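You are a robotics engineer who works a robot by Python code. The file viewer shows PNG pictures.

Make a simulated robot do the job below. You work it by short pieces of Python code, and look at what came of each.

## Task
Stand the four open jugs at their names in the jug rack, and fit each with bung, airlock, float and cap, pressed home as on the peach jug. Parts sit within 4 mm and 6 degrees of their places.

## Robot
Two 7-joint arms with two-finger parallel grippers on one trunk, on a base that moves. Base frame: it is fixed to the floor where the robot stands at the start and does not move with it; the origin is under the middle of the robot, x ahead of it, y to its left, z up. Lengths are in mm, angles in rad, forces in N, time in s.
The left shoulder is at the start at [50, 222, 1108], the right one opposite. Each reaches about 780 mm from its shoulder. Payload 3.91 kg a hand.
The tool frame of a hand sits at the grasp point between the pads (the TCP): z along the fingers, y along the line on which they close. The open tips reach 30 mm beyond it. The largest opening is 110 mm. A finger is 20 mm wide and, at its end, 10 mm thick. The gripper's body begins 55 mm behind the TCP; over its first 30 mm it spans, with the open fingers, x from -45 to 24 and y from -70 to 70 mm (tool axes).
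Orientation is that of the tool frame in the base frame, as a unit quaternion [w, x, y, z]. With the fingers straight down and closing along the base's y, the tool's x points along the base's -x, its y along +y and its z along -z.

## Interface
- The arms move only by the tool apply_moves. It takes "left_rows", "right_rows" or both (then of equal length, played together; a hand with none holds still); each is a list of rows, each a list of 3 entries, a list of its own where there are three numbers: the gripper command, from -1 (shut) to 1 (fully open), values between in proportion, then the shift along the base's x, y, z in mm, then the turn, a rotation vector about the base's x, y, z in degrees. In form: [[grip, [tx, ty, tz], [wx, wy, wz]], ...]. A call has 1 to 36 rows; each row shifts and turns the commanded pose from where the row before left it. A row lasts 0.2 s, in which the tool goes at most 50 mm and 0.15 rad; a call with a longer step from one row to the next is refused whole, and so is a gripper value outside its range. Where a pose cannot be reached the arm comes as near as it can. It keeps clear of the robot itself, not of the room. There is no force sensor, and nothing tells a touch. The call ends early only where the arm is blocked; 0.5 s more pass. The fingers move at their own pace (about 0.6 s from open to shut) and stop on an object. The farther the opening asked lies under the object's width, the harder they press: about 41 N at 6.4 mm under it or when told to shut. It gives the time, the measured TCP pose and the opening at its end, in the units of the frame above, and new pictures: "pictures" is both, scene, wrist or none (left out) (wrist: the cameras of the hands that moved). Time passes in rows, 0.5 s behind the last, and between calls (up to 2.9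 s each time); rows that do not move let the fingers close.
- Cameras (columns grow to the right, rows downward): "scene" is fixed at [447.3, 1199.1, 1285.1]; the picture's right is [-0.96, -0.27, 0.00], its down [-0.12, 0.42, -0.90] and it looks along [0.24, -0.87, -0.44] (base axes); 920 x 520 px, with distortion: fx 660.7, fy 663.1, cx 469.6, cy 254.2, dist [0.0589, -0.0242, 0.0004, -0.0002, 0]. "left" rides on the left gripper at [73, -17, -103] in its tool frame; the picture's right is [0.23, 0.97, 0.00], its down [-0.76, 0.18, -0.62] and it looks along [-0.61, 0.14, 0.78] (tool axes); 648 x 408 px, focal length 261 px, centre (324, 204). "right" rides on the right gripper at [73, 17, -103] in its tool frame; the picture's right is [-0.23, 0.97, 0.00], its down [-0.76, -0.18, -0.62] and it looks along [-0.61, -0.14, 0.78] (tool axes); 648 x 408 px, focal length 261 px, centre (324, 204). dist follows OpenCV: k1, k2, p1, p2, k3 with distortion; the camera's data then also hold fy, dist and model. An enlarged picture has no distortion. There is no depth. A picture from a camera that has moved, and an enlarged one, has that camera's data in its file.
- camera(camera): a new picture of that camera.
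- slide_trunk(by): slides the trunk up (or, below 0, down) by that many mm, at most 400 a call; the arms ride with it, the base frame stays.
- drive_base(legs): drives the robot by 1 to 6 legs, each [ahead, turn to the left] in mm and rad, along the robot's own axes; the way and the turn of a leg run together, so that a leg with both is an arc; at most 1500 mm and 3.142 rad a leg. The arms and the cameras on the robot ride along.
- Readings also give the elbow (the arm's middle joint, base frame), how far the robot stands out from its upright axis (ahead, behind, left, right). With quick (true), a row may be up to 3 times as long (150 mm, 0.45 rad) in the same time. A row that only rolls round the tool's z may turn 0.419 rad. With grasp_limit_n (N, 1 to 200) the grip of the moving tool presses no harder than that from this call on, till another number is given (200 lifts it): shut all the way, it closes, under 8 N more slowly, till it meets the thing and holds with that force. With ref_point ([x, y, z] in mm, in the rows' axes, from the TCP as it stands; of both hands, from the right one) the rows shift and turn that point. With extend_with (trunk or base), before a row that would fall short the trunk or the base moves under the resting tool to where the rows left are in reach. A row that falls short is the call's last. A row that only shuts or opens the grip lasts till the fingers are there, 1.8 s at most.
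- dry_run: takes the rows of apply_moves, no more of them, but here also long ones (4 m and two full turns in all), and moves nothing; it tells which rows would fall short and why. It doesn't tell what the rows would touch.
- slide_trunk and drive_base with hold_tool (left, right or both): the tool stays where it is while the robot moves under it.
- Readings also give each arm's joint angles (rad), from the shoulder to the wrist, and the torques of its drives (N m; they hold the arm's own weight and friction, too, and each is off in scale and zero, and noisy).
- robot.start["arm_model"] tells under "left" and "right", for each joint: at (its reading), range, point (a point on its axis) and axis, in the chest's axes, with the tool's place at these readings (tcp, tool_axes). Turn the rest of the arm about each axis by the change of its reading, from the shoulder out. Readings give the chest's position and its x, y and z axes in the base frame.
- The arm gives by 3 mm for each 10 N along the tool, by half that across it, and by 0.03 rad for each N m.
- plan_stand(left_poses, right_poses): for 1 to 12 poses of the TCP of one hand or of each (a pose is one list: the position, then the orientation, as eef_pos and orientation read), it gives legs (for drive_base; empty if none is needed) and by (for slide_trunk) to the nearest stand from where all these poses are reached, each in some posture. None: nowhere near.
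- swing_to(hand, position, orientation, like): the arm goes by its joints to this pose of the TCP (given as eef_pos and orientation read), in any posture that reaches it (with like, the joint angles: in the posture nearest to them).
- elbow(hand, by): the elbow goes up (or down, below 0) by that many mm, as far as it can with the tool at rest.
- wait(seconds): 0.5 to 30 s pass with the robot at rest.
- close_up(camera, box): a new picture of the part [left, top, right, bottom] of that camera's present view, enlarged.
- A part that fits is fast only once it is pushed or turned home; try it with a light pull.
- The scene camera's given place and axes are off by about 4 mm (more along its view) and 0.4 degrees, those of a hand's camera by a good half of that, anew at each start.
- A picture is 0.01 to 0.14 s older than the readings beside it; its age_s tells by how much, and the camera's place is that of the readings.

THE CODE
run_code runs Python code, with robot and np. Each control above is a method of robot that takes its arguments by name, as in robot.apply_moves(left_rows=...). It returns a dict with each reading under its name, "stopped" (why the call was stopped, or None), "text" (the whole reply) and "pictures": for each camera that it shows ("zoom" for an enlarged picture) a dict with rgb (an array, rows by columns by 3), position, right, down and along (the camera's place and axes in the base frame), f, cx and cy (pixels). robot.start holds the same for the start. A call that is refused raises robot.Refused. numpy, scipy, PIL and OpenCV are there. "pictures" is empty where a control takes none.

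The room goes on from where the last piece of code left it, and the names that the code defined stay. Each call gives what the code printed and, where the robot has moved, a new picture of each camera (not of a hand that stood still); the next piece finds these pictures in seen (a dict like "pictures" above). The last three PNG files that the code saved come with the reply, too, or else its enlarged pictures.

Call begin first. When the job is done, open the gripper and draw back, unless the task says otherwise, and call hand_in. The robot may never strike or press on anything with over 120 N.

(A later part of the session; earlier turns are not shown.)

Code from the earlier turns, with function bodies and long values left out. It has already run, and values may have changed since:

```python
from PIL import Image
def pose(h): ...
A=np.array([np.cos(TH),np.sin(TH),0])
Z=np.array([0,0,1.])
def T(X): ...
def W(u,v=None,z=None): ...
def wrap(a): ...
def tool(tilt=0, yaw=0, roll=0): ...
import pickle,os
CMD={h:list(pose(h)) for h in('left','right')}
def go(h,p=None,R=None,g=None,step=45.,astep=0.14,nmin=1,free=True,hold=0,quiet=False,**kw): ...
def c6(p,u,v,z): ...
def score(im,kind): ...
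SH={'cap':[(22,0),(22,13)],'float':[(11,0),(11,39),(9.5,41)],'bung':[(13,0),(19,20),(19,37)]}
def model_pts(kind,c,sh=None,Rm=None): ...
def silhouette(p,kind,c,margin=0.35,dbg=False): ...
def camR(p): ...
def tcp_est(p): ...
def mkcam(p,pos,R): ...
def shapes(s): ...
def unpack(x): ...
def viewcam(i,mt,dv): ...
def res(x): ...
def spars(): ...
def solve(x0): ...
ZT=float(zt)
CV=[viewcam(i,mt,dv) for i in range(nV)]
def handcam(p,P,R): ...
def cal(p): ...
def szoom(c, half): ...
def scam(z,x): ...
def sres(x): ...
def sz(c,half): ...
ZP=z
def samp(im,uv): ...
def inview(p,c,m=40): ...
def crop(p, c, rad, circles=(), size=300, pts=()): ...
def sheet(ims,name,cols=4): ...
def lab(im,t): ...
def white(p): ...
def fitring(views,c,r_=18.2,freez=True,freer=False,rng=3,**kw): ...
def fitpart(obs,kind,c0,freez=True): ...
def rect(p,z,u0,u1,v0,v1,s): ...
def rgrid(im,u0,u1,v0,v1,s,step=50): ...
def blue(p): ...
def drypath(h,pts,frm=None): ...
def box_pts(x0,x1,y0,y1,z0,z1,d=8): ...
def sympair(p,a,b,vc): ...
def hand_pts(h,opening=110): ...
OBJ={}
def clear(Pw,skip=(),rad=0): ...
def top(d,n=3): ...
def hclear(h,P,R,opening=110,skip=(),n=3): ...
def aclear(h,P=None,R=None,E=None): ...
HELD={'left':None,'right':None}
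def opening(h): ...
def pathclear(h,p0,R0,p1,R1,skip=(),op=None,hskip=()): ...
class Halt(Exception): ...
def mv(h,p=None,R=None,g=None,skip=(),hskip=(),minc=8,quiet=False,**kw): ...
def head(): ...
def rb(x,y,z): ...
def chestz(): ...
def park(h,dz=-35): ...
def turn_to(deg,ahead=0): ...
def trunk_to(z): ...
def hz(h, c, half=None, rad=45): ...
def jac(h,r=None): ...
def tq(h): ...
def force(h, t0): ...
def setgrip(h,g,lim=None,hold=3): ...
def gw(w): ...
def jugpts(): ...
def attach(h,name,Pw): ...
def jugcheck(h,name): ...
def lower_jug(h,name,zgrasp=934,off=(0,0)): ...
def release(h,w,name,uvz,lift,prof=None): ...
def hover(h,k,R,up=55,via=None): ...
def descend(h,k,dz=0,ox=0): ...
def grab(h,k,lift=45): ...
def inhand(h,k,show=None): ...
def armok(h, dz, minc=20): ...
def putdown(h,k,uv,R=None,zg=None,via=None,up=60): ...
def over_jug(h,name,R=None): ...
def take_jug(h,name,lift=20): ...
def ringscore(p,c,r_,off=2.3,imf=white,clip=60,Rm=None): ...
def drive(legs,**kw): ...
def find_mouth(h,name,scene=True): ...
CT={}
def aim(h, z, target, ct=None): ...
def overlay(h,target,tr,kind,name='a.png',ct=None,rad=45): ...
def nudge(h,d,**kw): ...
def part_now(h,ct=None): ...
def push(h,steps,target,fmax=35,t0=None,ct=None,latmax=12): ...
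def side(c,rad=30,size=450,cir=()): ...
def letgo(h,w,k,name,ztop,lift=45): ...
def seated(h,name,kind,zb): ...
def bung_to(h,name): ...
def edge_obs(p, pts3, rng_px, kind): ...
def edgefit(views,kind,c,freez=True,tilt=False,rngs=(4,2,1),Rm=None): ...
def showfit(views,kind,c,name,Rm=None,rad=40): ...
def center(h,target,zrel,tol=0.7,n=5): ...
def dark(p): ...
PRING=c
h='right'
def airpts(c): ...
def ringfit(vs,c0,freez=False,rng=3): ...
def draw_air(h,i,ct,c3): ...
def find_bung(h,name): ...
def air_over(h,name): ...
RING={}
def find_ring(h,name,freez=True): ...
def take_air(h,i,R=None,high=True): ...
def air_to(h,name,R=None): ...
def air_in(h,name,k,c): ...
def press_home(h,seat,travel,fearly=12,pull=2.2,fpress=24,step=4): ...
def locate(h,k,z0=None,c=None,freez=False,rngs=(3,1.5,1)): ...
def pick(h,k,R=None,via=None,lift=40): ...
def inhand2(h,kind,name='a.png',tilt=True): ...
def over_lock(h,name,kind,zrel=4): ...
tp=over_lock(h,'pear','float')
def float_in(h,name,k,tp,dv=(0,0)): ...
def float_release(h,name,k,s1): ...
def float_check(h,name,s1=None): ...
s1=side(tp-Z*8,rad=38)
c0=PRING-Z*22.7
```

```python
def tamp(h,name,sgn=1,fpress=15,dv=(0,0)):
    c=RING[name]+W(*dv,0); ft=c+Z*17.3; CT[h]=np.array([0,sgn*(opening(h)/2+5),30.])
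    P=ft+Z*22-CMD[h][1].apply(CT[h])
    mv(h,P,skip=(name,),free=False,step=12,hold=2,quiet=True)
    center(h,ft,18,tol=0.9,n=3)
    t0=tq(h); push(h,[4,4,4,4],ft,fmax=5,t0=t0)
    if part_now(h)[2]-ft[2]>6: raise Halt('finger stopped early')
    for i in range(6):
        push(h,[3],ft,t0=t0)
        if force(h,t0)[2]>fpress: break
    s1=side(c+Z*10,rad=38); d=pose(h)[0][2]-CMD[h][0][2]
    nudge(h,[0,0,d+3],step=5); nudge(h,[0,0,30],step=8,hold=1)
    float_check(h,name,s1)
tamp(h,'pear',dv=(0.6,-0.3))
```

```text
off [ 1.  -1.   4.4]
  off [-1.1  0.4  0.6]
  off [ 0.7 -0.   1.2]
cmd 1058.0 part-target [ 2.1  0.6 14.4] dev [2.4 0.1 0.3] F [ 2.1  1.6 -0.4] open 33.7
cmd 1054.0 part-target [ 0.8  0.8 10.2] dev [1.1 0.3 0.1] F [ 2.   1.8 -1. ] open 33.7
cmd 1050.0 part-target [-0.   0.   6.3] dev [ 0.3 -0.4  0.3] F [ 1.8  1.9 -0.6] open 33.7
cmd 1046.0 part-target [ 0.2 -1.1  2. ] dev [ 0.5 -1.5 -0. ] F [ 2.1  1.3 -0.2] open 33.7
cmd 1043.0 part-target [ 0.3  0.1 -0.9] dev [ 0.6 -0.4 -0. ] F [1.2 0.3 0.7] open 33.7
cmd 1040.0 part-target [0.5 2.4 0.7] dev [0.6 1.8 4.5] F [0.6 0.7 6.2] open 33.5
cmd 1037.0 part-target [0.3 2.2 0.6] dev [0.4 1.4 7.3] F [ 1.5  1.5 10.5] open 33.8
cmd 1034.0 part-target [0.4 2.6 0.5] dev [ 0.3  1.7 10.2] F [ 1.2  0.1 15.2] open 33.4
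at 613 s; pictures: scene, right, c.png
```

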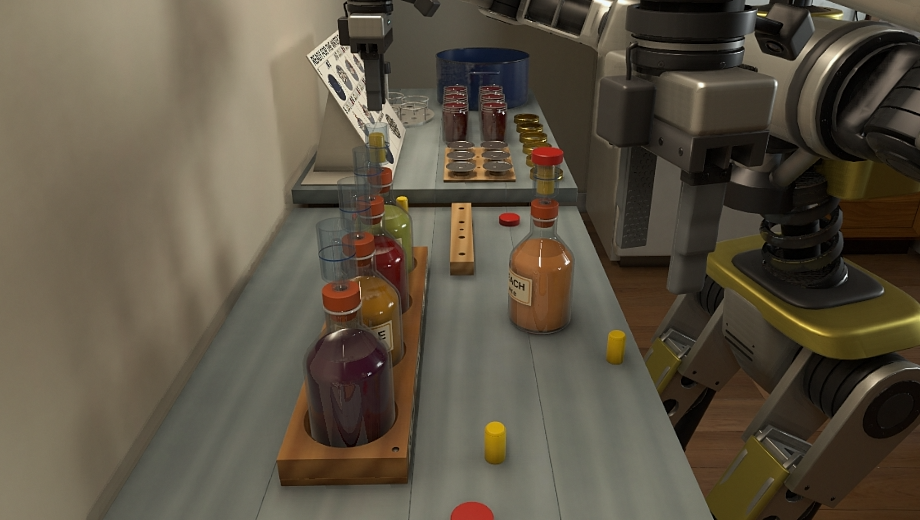

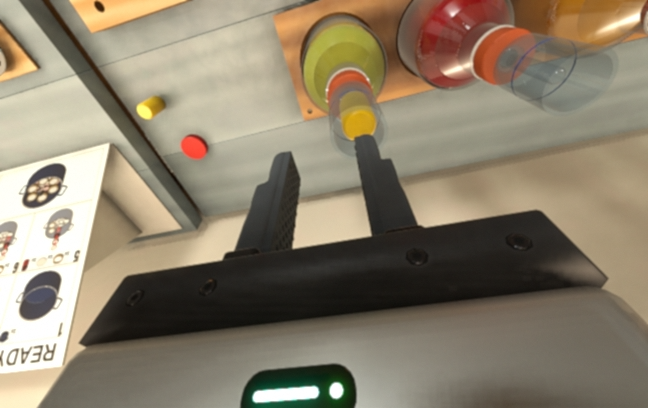

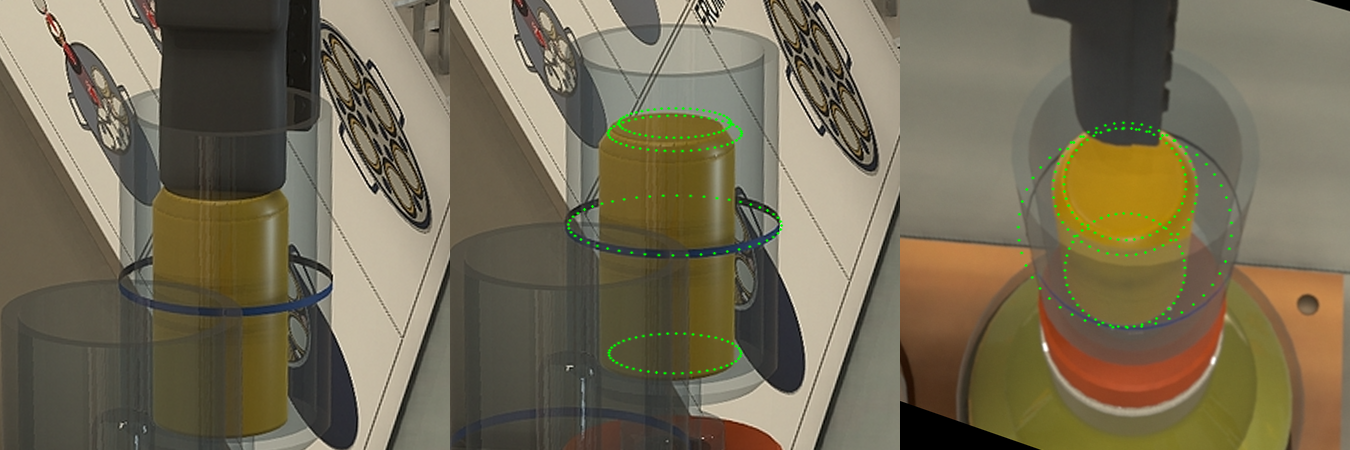

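```python
mv(h,W(870,-60,1085),quiet=True)
mv(h,W(880,-200,1050),tool(0,-15),quiet=True)
pick(h,'float4',tool(0,-15),via=1000)
mv(h,[*CMD[h][0][:2],1110],quiet=True)
mv(h,W(880,0,1110),tool(),quiet=True)
mv(h,np.array([*RING['cherry'][:2],1110]),tool(),hold=2)
tp=over_lock(h,'cherry','float')
```

```text
right [ 882.7 -220.2 1000.2] err [-0.3 -1.2  0.2] rot [ 0.2 -0.2  0.1] open 47.5 | path: poster 46, float4 169 | arm: poster 104
right [ 885.2 -216.3  873.6] err [2.2 2.7 0.4] rot [ 0.2 -0.2  0.2] open 47.5 | path: poster 46, rtable 47 | arm: poster 63
float4 seen [ 883.5 -217.5  760.7] moved [0.5 1.6 0. ] rms 0.7
 again [-0.8 -1.   0. ] 0.61 off [-0.9 -2.5 -0.1] [ 0.3 -0.4 -0.6]
right [ 882.1 -218.3  818.4] err [-0.9  0.7  0.7] rot [ 0.1 -0.1  0.1] open 47.5 | path: rtable 22, cap3 43 | arm: poster 61
 in tool [-0.5 -0.6 57.5] 0.53
right grip -0.45 open 32.6 dev [-1.1  0.4  0.6] 
right grip -1 open 21.8 dev [-1.1  0.4  0.7] 
right [ 882.7 -217.6  857.8] err [-0.2  1.3  0.1] rot [ 0.1 -0.1  0.1] open 21.8 | path: rtable 33, cap3 46 | arm: poster 62
right [ 880.8  192.5 1113. ] err [-1.  -0.5  3. ] rot [ 0.   0.2 -0.1] open 21.8 | path: held-pear 25, held-cherry 26 | arm: peach 141
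cherry ring [881.3 192.7 996.6] to bung [-0.6 -0.6 71.8] 14.6
right [ 883.8  192.6 1090.7] err [2.  0.1 0. ] rot [ 0.1  0.  -0.1] open 21.8 | path: pear 88, held-pear 91 | arm: peach 140
  off [ 2.3 -0.6  2.1]
  off [0.5 0.9 0.8]
  off [-0.6  0.7  0.1]
  off [-0.7  0.8  0.4]
  off [ 0.1 -0.8 -0.7]
at 634 s; pictures: scene, right, a.png, b.png
```

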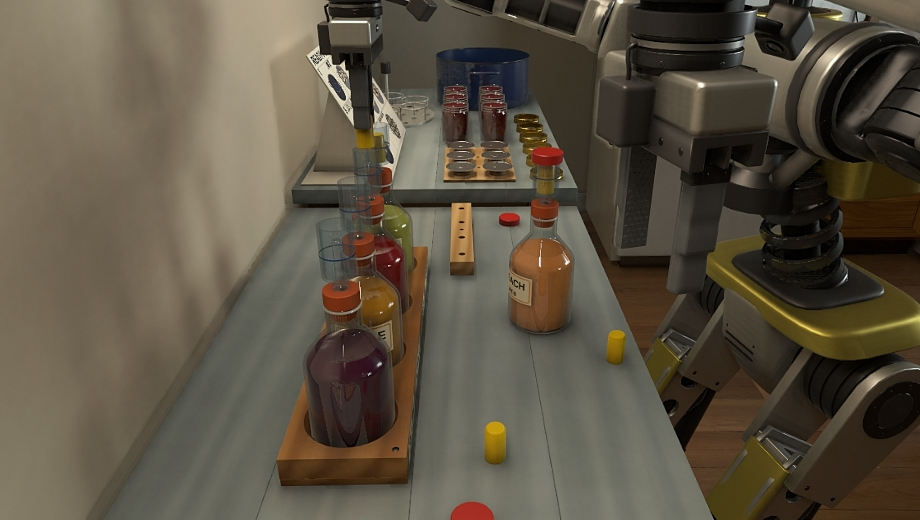

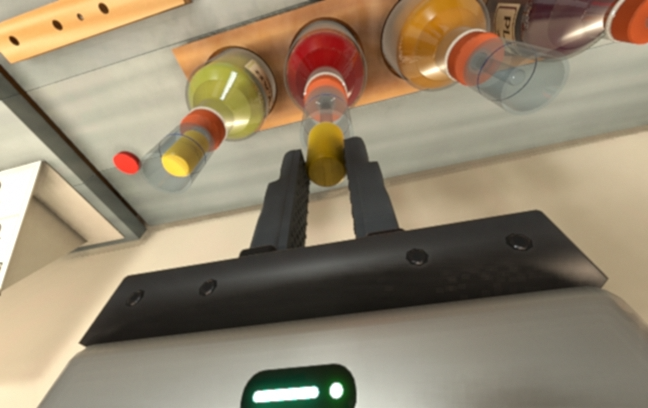

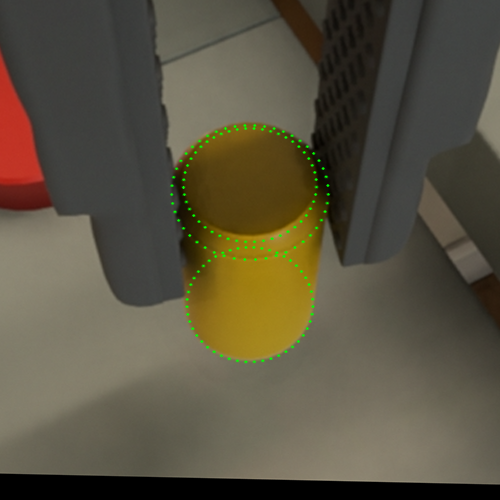

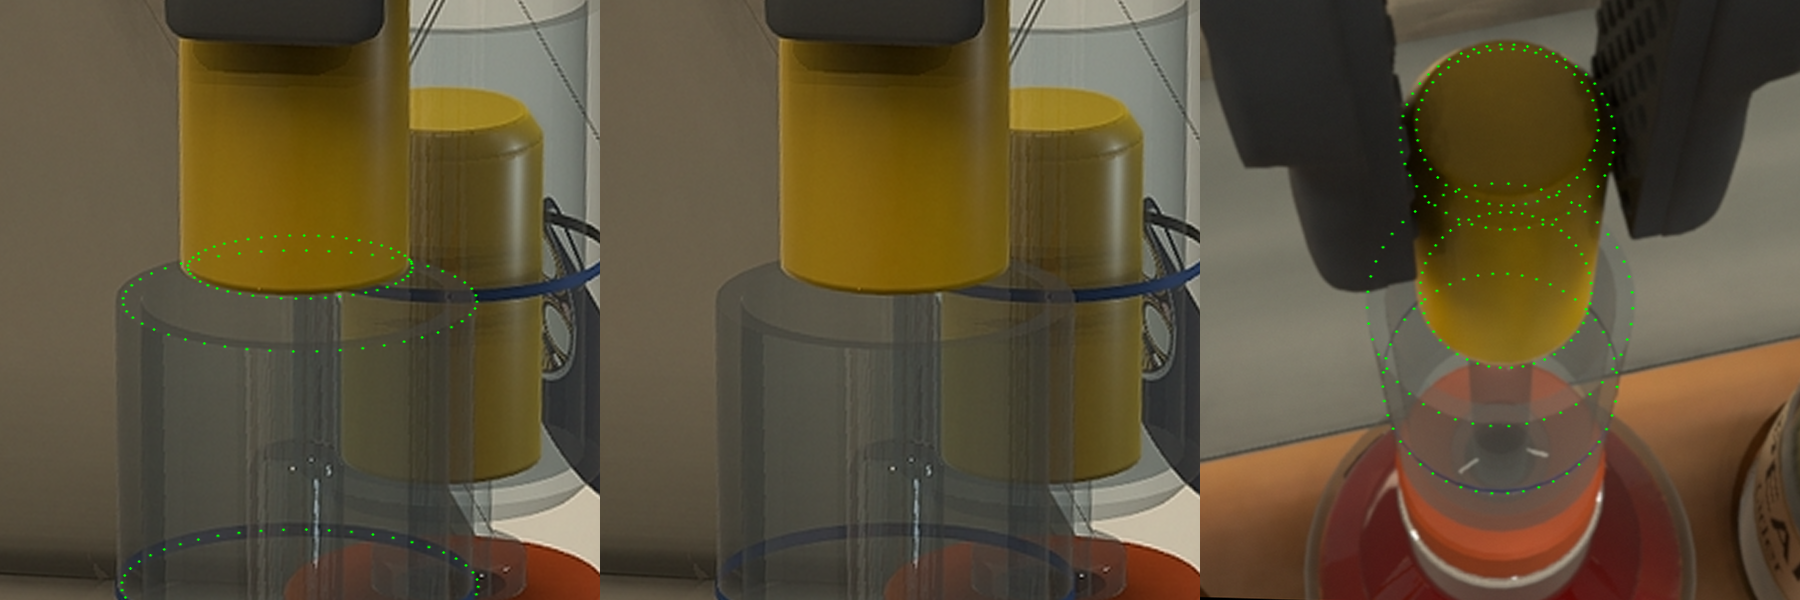

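```python
s1=float_in(h,'cherry','float4',tp,(0,0.6))
e=T(part_now(h)-tp); assert np.hypot(*e[:2])<2
float_release(h,'cherry','float4',s1); os.rename('c.png','a.png'); Image.open('a.png').save('a.png')
tamp(h,'cherry',dv=(0.3,0))
```

```text
cmd 1083.8 part-target [-0.2 -0.4 51.8] dev [ 0.4 -0.2 -0.8] F [0.5 1.4 1.4] open 21.8
cmd 1078.9 part-target [ 0.8 -0.7 47.2] dev [ 1.3 -0.5 -0.5] F [0.1 1.7 1. ] open 21.8
cmd 1074.0 part-target [ 0.9 -1.3 42.2] dev [ 1.4 -1.2 -0.6] F [0.3 1.8 1. ] open 21.8
cmd 1069.1 part-target [-0.1 -0.4 38.6] dev [ 0.5 -0.3  0.7] F [0.1 1.2 1.8] open 21.8
cmd 1064.2 part-target [ 1.7 -1.4 33.1] dev [ 2.4 -1.3  0.1] F [-0.1  1.6  0.8] open 21.8
cmd 1059.3 part-target [-0.2 -1.  28.3] dev [ 0.3 -0.8  0.2] F [0.4 1.9 0.9] open 21.8
before release [ 0.2 -0.3 28.2]
right grip -0.38 open 34.4 dev [ 0.3 -0.8  0.2] 
  off [0.2 0.4 3.4]
  off [ 1.1 -0.9  2.8]
  off [-0.6  1.3 -0.4]
cmd 1057.7 part-target [ 1.  -1.3 15.4] dev [ 1.5 -0.8  1.6] F [-1.  -2.3  2.5] open 34.4
cmd 1053.7 part-target [-0.4 -0.9  8.9] dev [ 0.  -0.4 -0.9] F [ 0.9 -0.2  1.7] open 34.4
cmd 1049.7 part-target [ 0.1 -0.2  5.1] dev [ 0.5  0.3 -0.7] F [0.4 0.5 0.8] open 34.4
cmd 1045.7 part-target [ 0.4 -1.5  3.4] dev [ 0.9 -0.9  1.6] F [ 0.2 -0.1  0.9] open 34.4
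cmd 1042.7 part-target [ 0.3 -0.2 -1. ] dev [0.7 0.4 0.2] F [ 0.3 -1.8  1.5] open 34.4
cmd 1039.7 part-target [-0.  -0.  -1.1] dev [0.5 0.4 3. ] F [ 0.5 -1.7  6.6] open 34.0
cmd 1036.7 part-target [ 0.1  0.2 -1.2] dev [0.4 0.6 5.8] F [ 1.6 -2.2 11.7] open 33.8
cmd 1033.7 part-target [-0.9  0.4 -1.4] dev [-0.7  0.5  8.5] F [ 1.4 -1.9 17.3] open 33.8
at 650 s; pictures: scene, right, a.png, c.png
```

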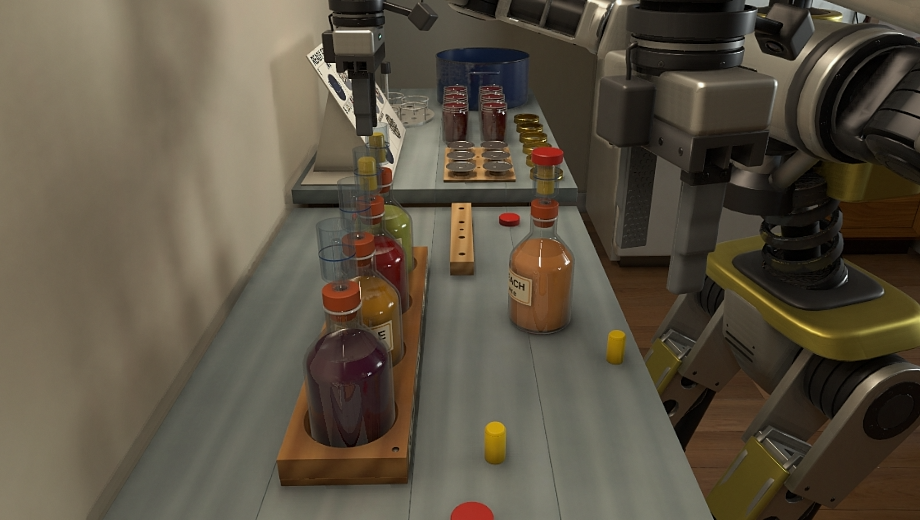

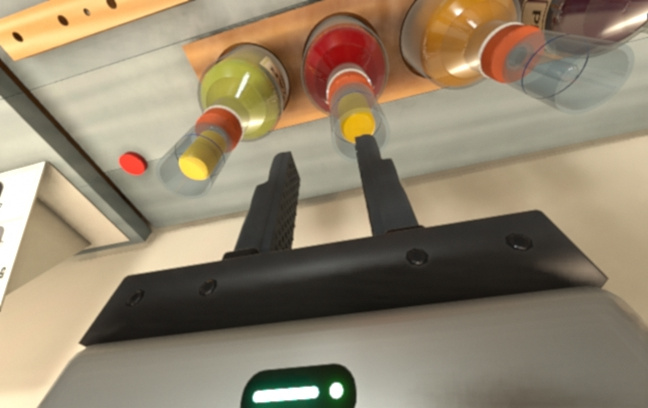

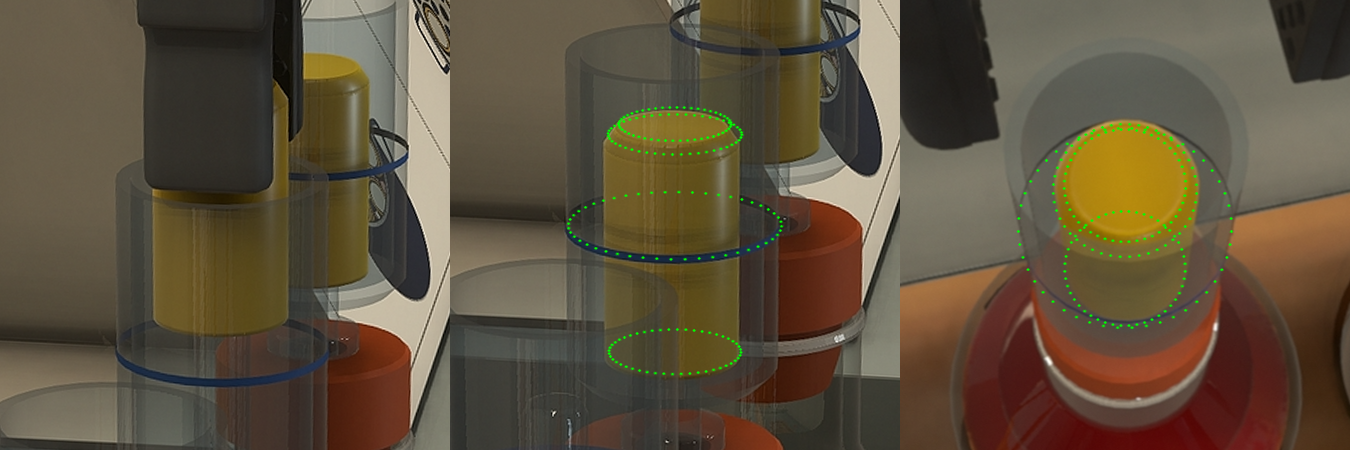

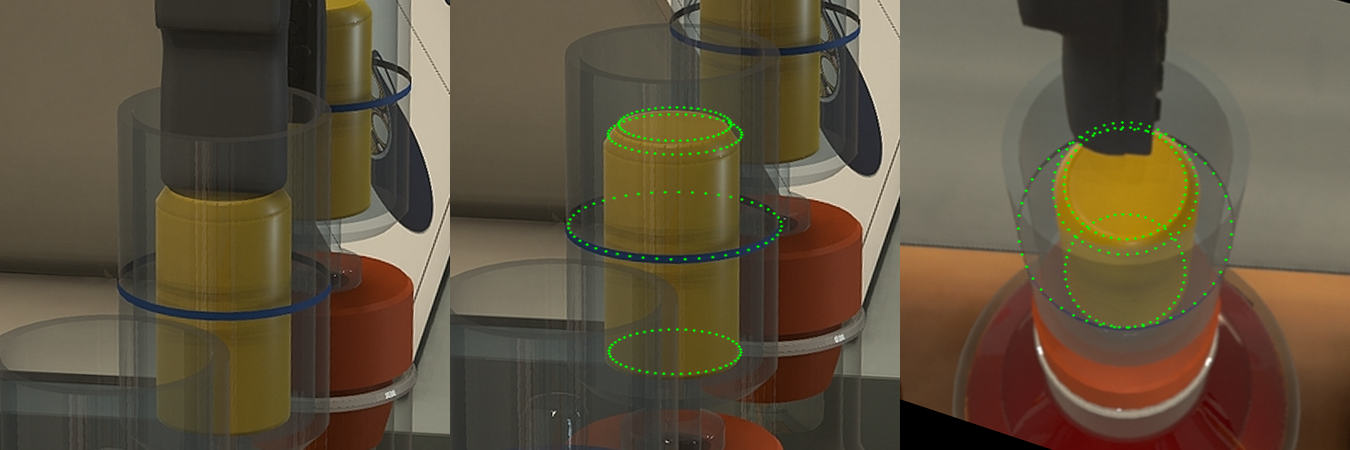

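```python
mv(h,CMD[h][0]+Z*25,skip=('cherry',),quiet=True)
park('right'); turn_to(0)
h='left'
mv(h,W(720,470,1050),tool())
pick(h,'float1',via=1000)
mv(h,[*CMD[h][0][:2],1110],quiet=True)
mv(h,np.array([*RING['apple'][:2],1110]),tool(),hold=2)
tp=over_lock(h,'apple','float')
```

```text
right [ 768.7   69.5 1100.2] err [ 2.6  1.7 -0.9] rot [-0.1 -0.3  0. ] open 34.1 | path: cherry 43, pear 52 | arm: peach 152
base [361.69 260.93] 0.19904358658455493 None
left [ 719.   468.6 1049.1] err [-1.  -1.4 -0.9] rot [-0.1  0.2 -0.2] open 59.4 | path: plum 119, apple 160 | arm: plum 204
left [ 720.   470.3 1000.7] err [ 1.3 -0.6  0.7] rot [-0.1  0.2 -0.2] open 47.7 | path: plum 96, apple 145 | arm: plum 165
left [719.6 472.3 871. ] err [ 0.9  1.3 -2.2] rot [-0.  -0.1 -0.1] open 47.7 | path: cap1 82, table 82 | arm: plum 95
float1 seen [719.4 471.8 760.7] moved [0.7 0.9 0. ] rms 0.7
 again [-1.2 -1.4  0. ] 0.68 off [-1.  -0.7  1.5] [ 0.6  0.5 -0.7]
left [719.3 470.2 818.2] err [ 0.5 -0.8 -0. ] rot [-0.  -0.1 -0.1] open 47.7 | path: cap1 45, plum 66 | arm: plum 91
 in tool [ 0.9 -0.3 57.4] 0.56
left grip -0.45 open 29.8 dev [ 0.5 -0.9 -0.1] 
left grip -1 open 21.9 dev [ 0.5 -0.8 -0. ] 
left [718.2 471.  859.8] err [-0.6  0.   1.6] rot [-0.  -0.2 -0.1] open 21.9 | path: cap1 57, plum 66 | arm: plum 94
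left [ 878.9  318.8 1110.6] err [ 0.3 -0.   0.6] rot [-0.  -0.2  0. ] open 21.9 | path: held-apple 26, apple 54 | arm: wall 182
apple ring [879.5 318.2 996.7] to bung [-0.3  0.2 72.2] 13.9
left [ 879.9  318.3 1090.7] err [ 0.6 -0.3 -0.2] rot [-0.  -0.2 -0.1] open 21.9 | path: plum 90, cherry 92 | arm: wall 181
  off [-0.3  0.6  3.5]
  off [-1.2  0.6  1.6]
  off [ 0.3  0.4 -0. ]
at 669 s; pictures: scene, right, left, a.png, b.png
```

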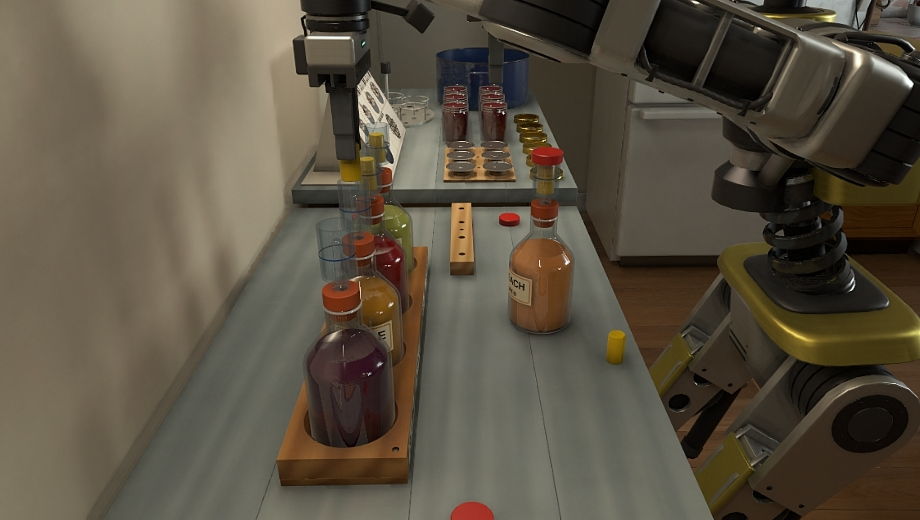

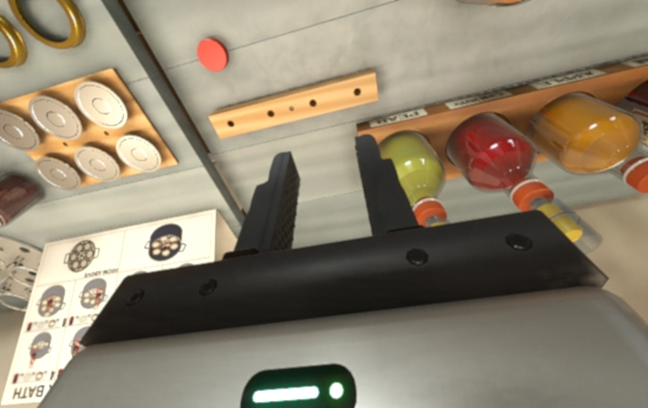

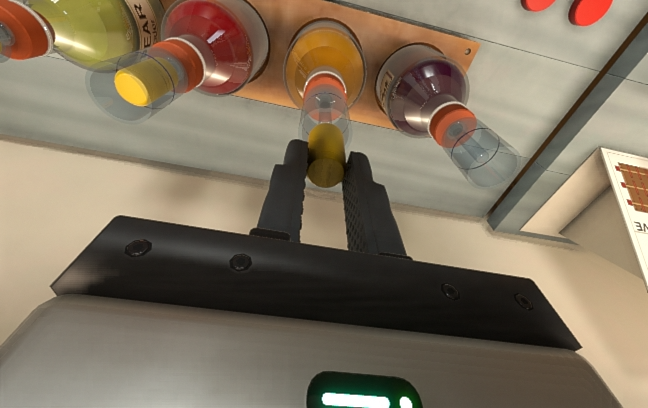

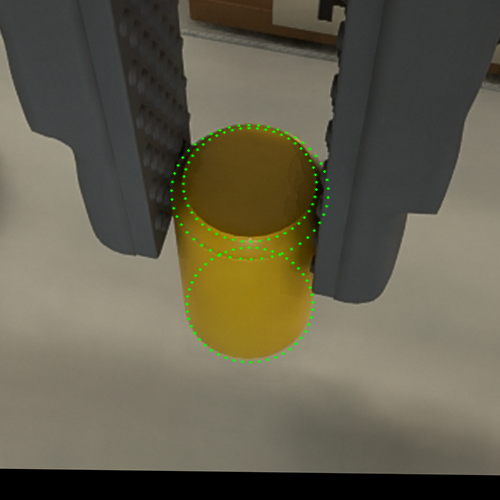

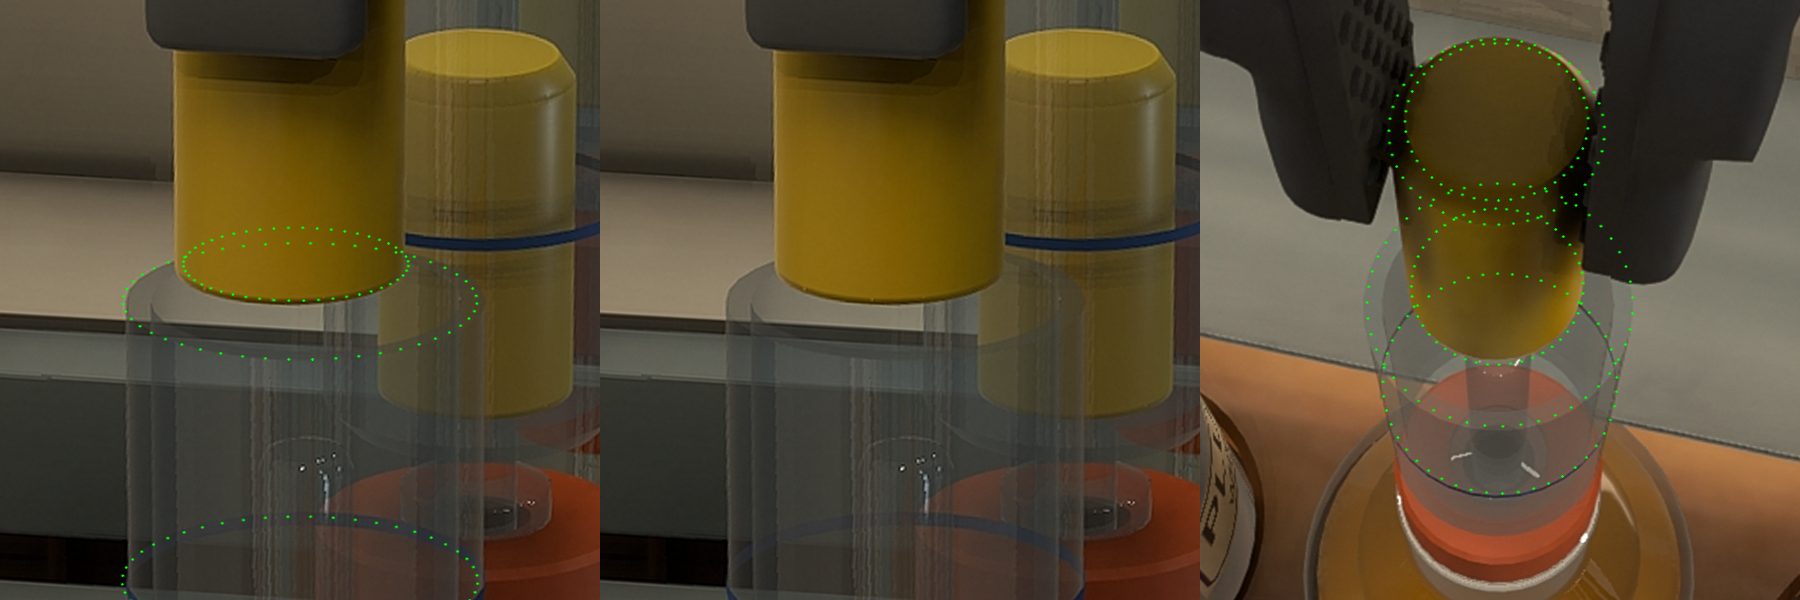

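```python
RING['apple']=RING['apple']-A*0.5; tp=tp-A*0.5; CT[h]=CT[h]+[-0.7,0,0]
s1=float_in(h,'apple','float1',tp,(-1.5,-0.2))
z=hz(h,tp,rad=40); sheet([s1,crop(z,tp,35,[],450)[0]],'a.png',2)
```

```text
cmd 1082.2 part-target [ 0.8  0.8 52.1] dev [1.1 1.4 1. ] F [-0.1  0.   1.2] open 21.9
cmd 1077.3 part-target [-1.1  0.4 45.6] dev [-0.8  1.  -0.6] F [-0.1  0.7  1.6] open 21.9
cmd 1072.4 part-target [-1.6 -1.2 40.8] dev [-1.3 -0.6 -0.5] F [-0.1  0.   1.1] open 21.9
cmd 1067.4 part-target [-0.6 -1.5 36.5] dev [-0.3 -0.9  0.2] F [-1.3  2.   1.5] open 21.9
cmd 1062.5 part-target [-1.8 -0.3 30.8] dev [-1.5  0.4 -0.6] F [-0.2  2.   1.3] open 21.9
cmd 1057.6 part-target [-1.5  0.4 26.9] dev [-1.3  1.   0.4] F [-0.9  2.1  1.8] open 21.9
before release [-1.3 -0.1 26.8]
at 673 s; pictures: scene, left, a.png
```

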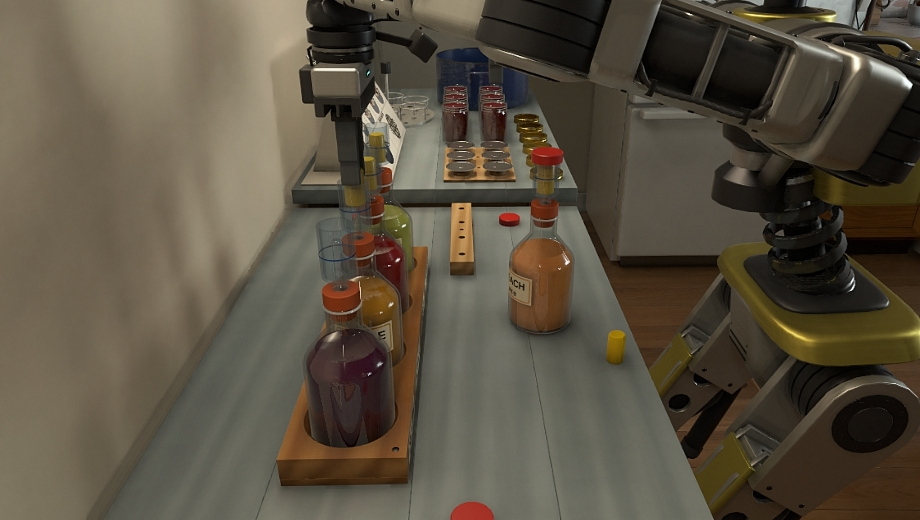

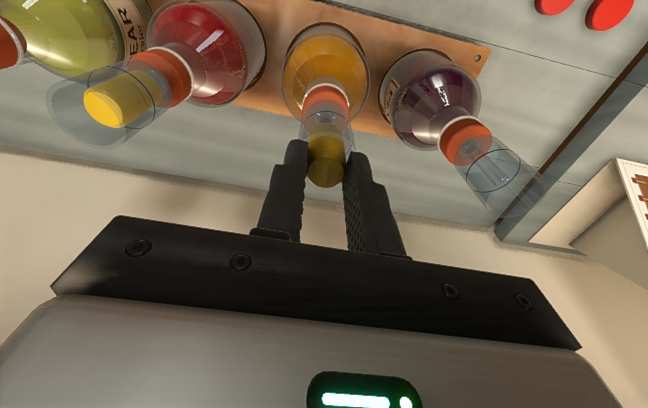

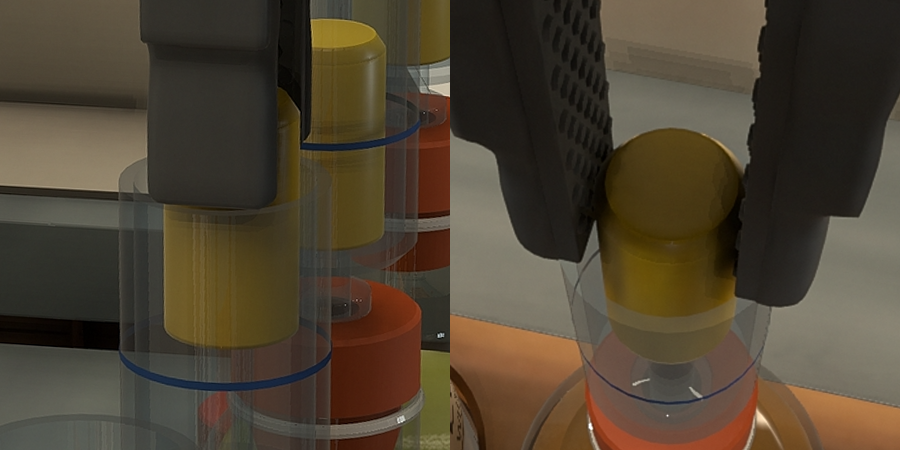

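```python
nudge(h,[0.8,0,0],hold=1); s1=side(tp-Z*8,rad=38)
float_release(h,'apple','float1',s1); Image.open('c.png').save('a.png')
tamp(h,'apple',sgn=-1)
mv(h,CMD[h][0]+Z*25,skip=('apple',),quiet=True)
mv(h,W(700,380,1085))
for rl in (0,30,60,90,-30):
    R=tool(0,0,rl); P=W(*OBJ['float2'][:2],ZT+57.5)
    print(rl,drypath(h,[(W(620,340,950),R),(P+Z*55,R),(P,R)])[:170],'|',hclear(h,P,R,48,('float2','table')))
```

```text
left grip -0.38 open 34.1 dev [-1.1  0.   0.5] 
  off [-0.8 -0.7  4.6]
  off [ 0.6 -0.   0.4]
cmd 1058.3 part-target [ 0.1 -0.5 13.5] dev [-0.5 -1.  -0.8] F [-0.  -0.1  0. ] open 34.1
cmd 1054.3 part-target [0.5 0.1 9.2] dev [-0.1 -0.4 -1.1] F [ 0.2  0.  -0. ] open 34.1
cmd 1050.3 part-target [1.3 1.1 4.6] dev [ 0.7  0.6 -1.7] F [ 0.1 -0.3 -0.5] open 34.1
cmd 1046.3 part-target [-1.7  0.7  1.4] dev [-2.5  0.1 -0.9] F [-1.   0.8 -0.1] open 34.1
cmd 1043.3 part-target [-0.3  1.  -1. ] dev [-1.   0.5 -0.3] F [ 0.2 -0.2 -0.2] open 34.1
cmd 1040.3 part-target [-0.5  0.9 -1.1] dev [-1.3  0.4  2.5] F [-0.   0.8  5.2] open 34.0
cmd 1037.3 part-target [-0.4  0.7 -1.2] dev [-1.3  0.4  5.3] F [-0.2  1.8 10.6] open 33.8
cmd 1034.3 part-target [-0.4  0.5 -1.2] dev [-1.3  0.3  8.2] F [-0.7  3.  16.4] open 33.7
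left [ 700.8  380.3 1084.5] err [ 0.8  0.3 -0.5] rot [-0.2 -0.2  0. ] open 34.0 | path: apple 41, plum 66 | arm: plum 249
0 left hand would fall short: row 2, 3 (row 2: the arm would meet the robot's body; short by 6.0 mm and 0.0 rad; the last pose is in reach with the trunk moved by -100.0 mm | peach 35, rack 225, apple 236
30 every row is in reach | peach 32, rack 219, apple 233
60 every row is in reach | peach 30, rack 207, apple 221
90 every row is in reach | peach 30, rack 212, apple 223
-30 left hand would fall short: row 3 (row 3: the arm would meet the robot's body; short by 55.0 mm and 0.0 rad; the last pose is in reach with the trunk moved by -100.0 mm;  | peach 44, rack 219, apple 230
at 686 s; pictures: scene, left, a.png, c.png
```

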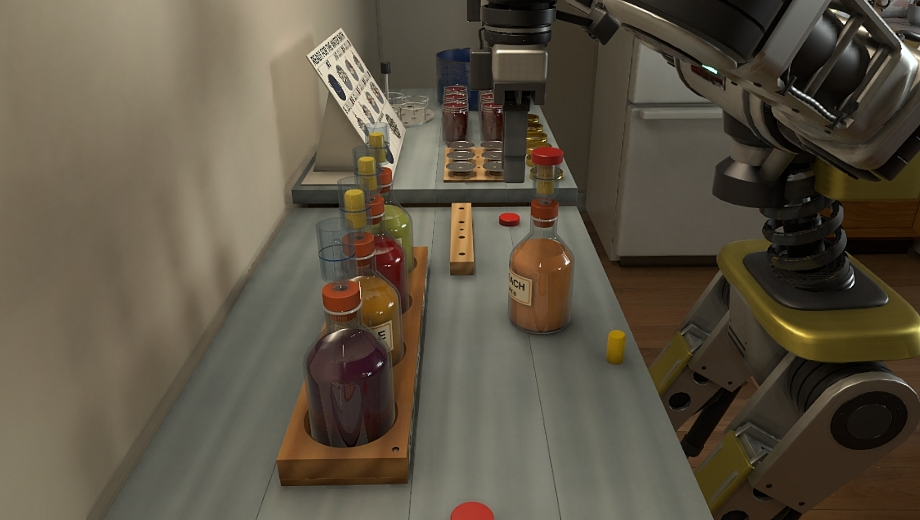

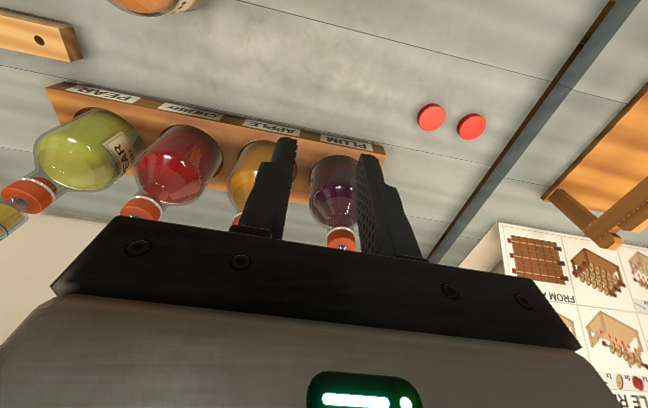

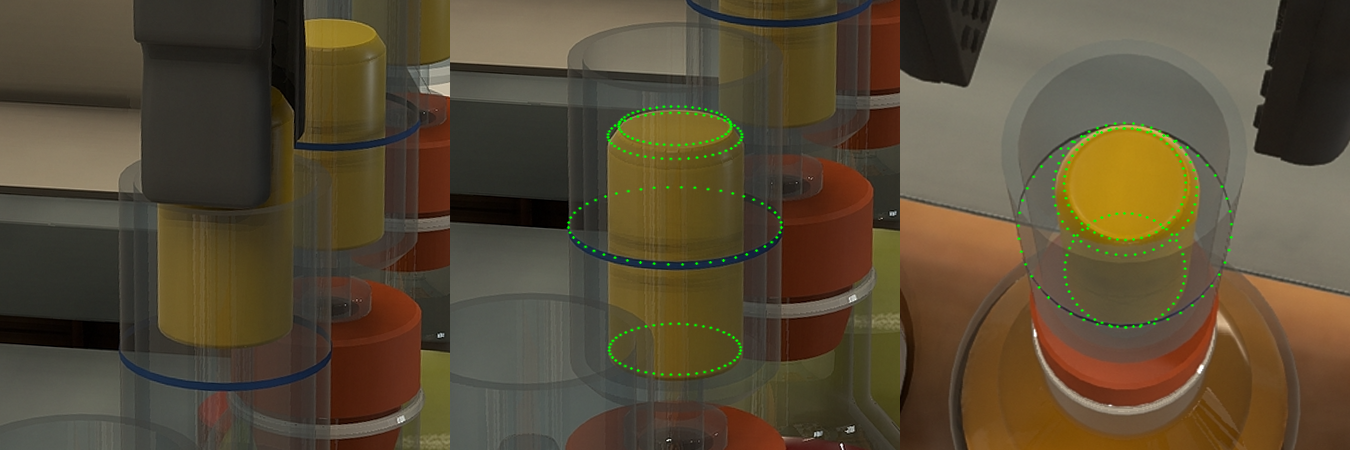

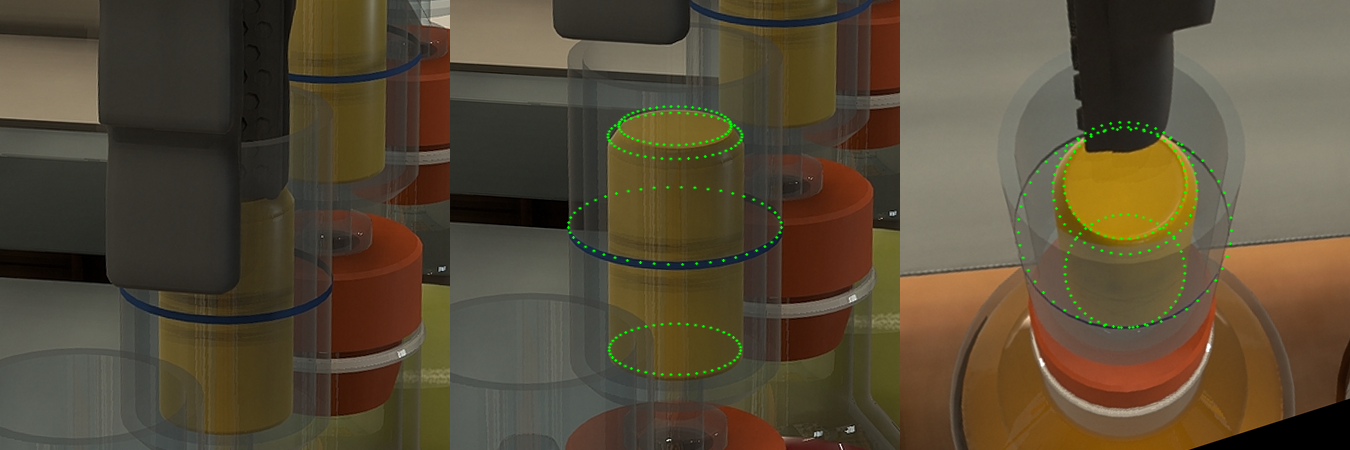

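```python
drive([[-45,0]])
mv(h,W(620,350,980),tool(0,0,10))
pick(h,'float2',tool(0,0,10),via=940)
mv(h,W(580,330,900),quiet=True)
mv(h,W(700,430,1000),tool(),quiet=True)
mv(h,W(760,440,1110),quiet=True)
mv(h,np.array([*RING['plum'][:2],1110]),tool(),hold=2)
tp=over_lock(h,'plum','float')
```

```text
base [318.58 260.43] -0.0 None
left [621.4 350.8 978.6] err [ 1.4  0.8 -1.4] rot [ 0.2 -0.1 -0.2] open 34.0 | path: peach 90, float2 161 | arm: peach 160
left [550.2 286.6 940.4] err [0.5 0.2 0.4] rot [ 0.3 -0.1 -0.2] open 47.7 | path: peach 55, float2 110 | arm: peach 112
left [551.2 286.8 872. ] err [ 1.5  0.4 -1.2] rot [ 0.1 -0.   0.2] open 47.7 | path: peach 55, table 82 | arm: peach 75
float2 seen [549.5 284.7 760.7] moved [-0.1 -1.7  0. ] rms 0.6
 again [0.6 2.2 0. ] 0.69 off [-1.  -0.4  0.7] [-1.  -2.2 -0.9]
left [549.2 285.1 817.6] err [ 0.1  0.4 -0.2] rot [ 0.2 -0.1  0.1] open 47.7 | path: peach 30, rack 222 | arm: peach 69
 in tool [-0.5  0.1 58.1] 0.68
left grip -0.45 open 29.9 dev [-0.4  0.5 -0.5] 
left grip -1 open 22.6 dev [-0.4  0.5 -0.6] 
left [549.7 285.2 857.5] err [ 0.6  0.4 -0.3] rot [ 0.2 -0.   0.2] open 22.6 | path: peach 30, held-peach 83 | arm: peach 71
left [ 877.6  443.3 1109.4] err [ 0.3  0.6 -0.6] rot [-0.1  0.  -0.1] open 22.6 | path: held-plum 27, plum 54 | arm: wall 182
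plum ring [877.1 442.5 996.6] to bung [-0.  -0.4 71.8] 15.0
left [ 876.9  441.9 1091.6] err [ 0.8 -0.2 -1. ] rot [ 0.  -0.1  0. ] open 22.6 | path: apple 90, held-apple 94 | arm: wall 183
  off [ 0.5 -0.6  3.7]
  off [ 0.5 -1.3  2.2]
  off [0.8 1.3 0.1]
  off [-0.8 -0.8 -0.4]
  off [-0.7  1.4 -0.1]
at 706 s; pictures: scene, right, left, a.png, b.png
```

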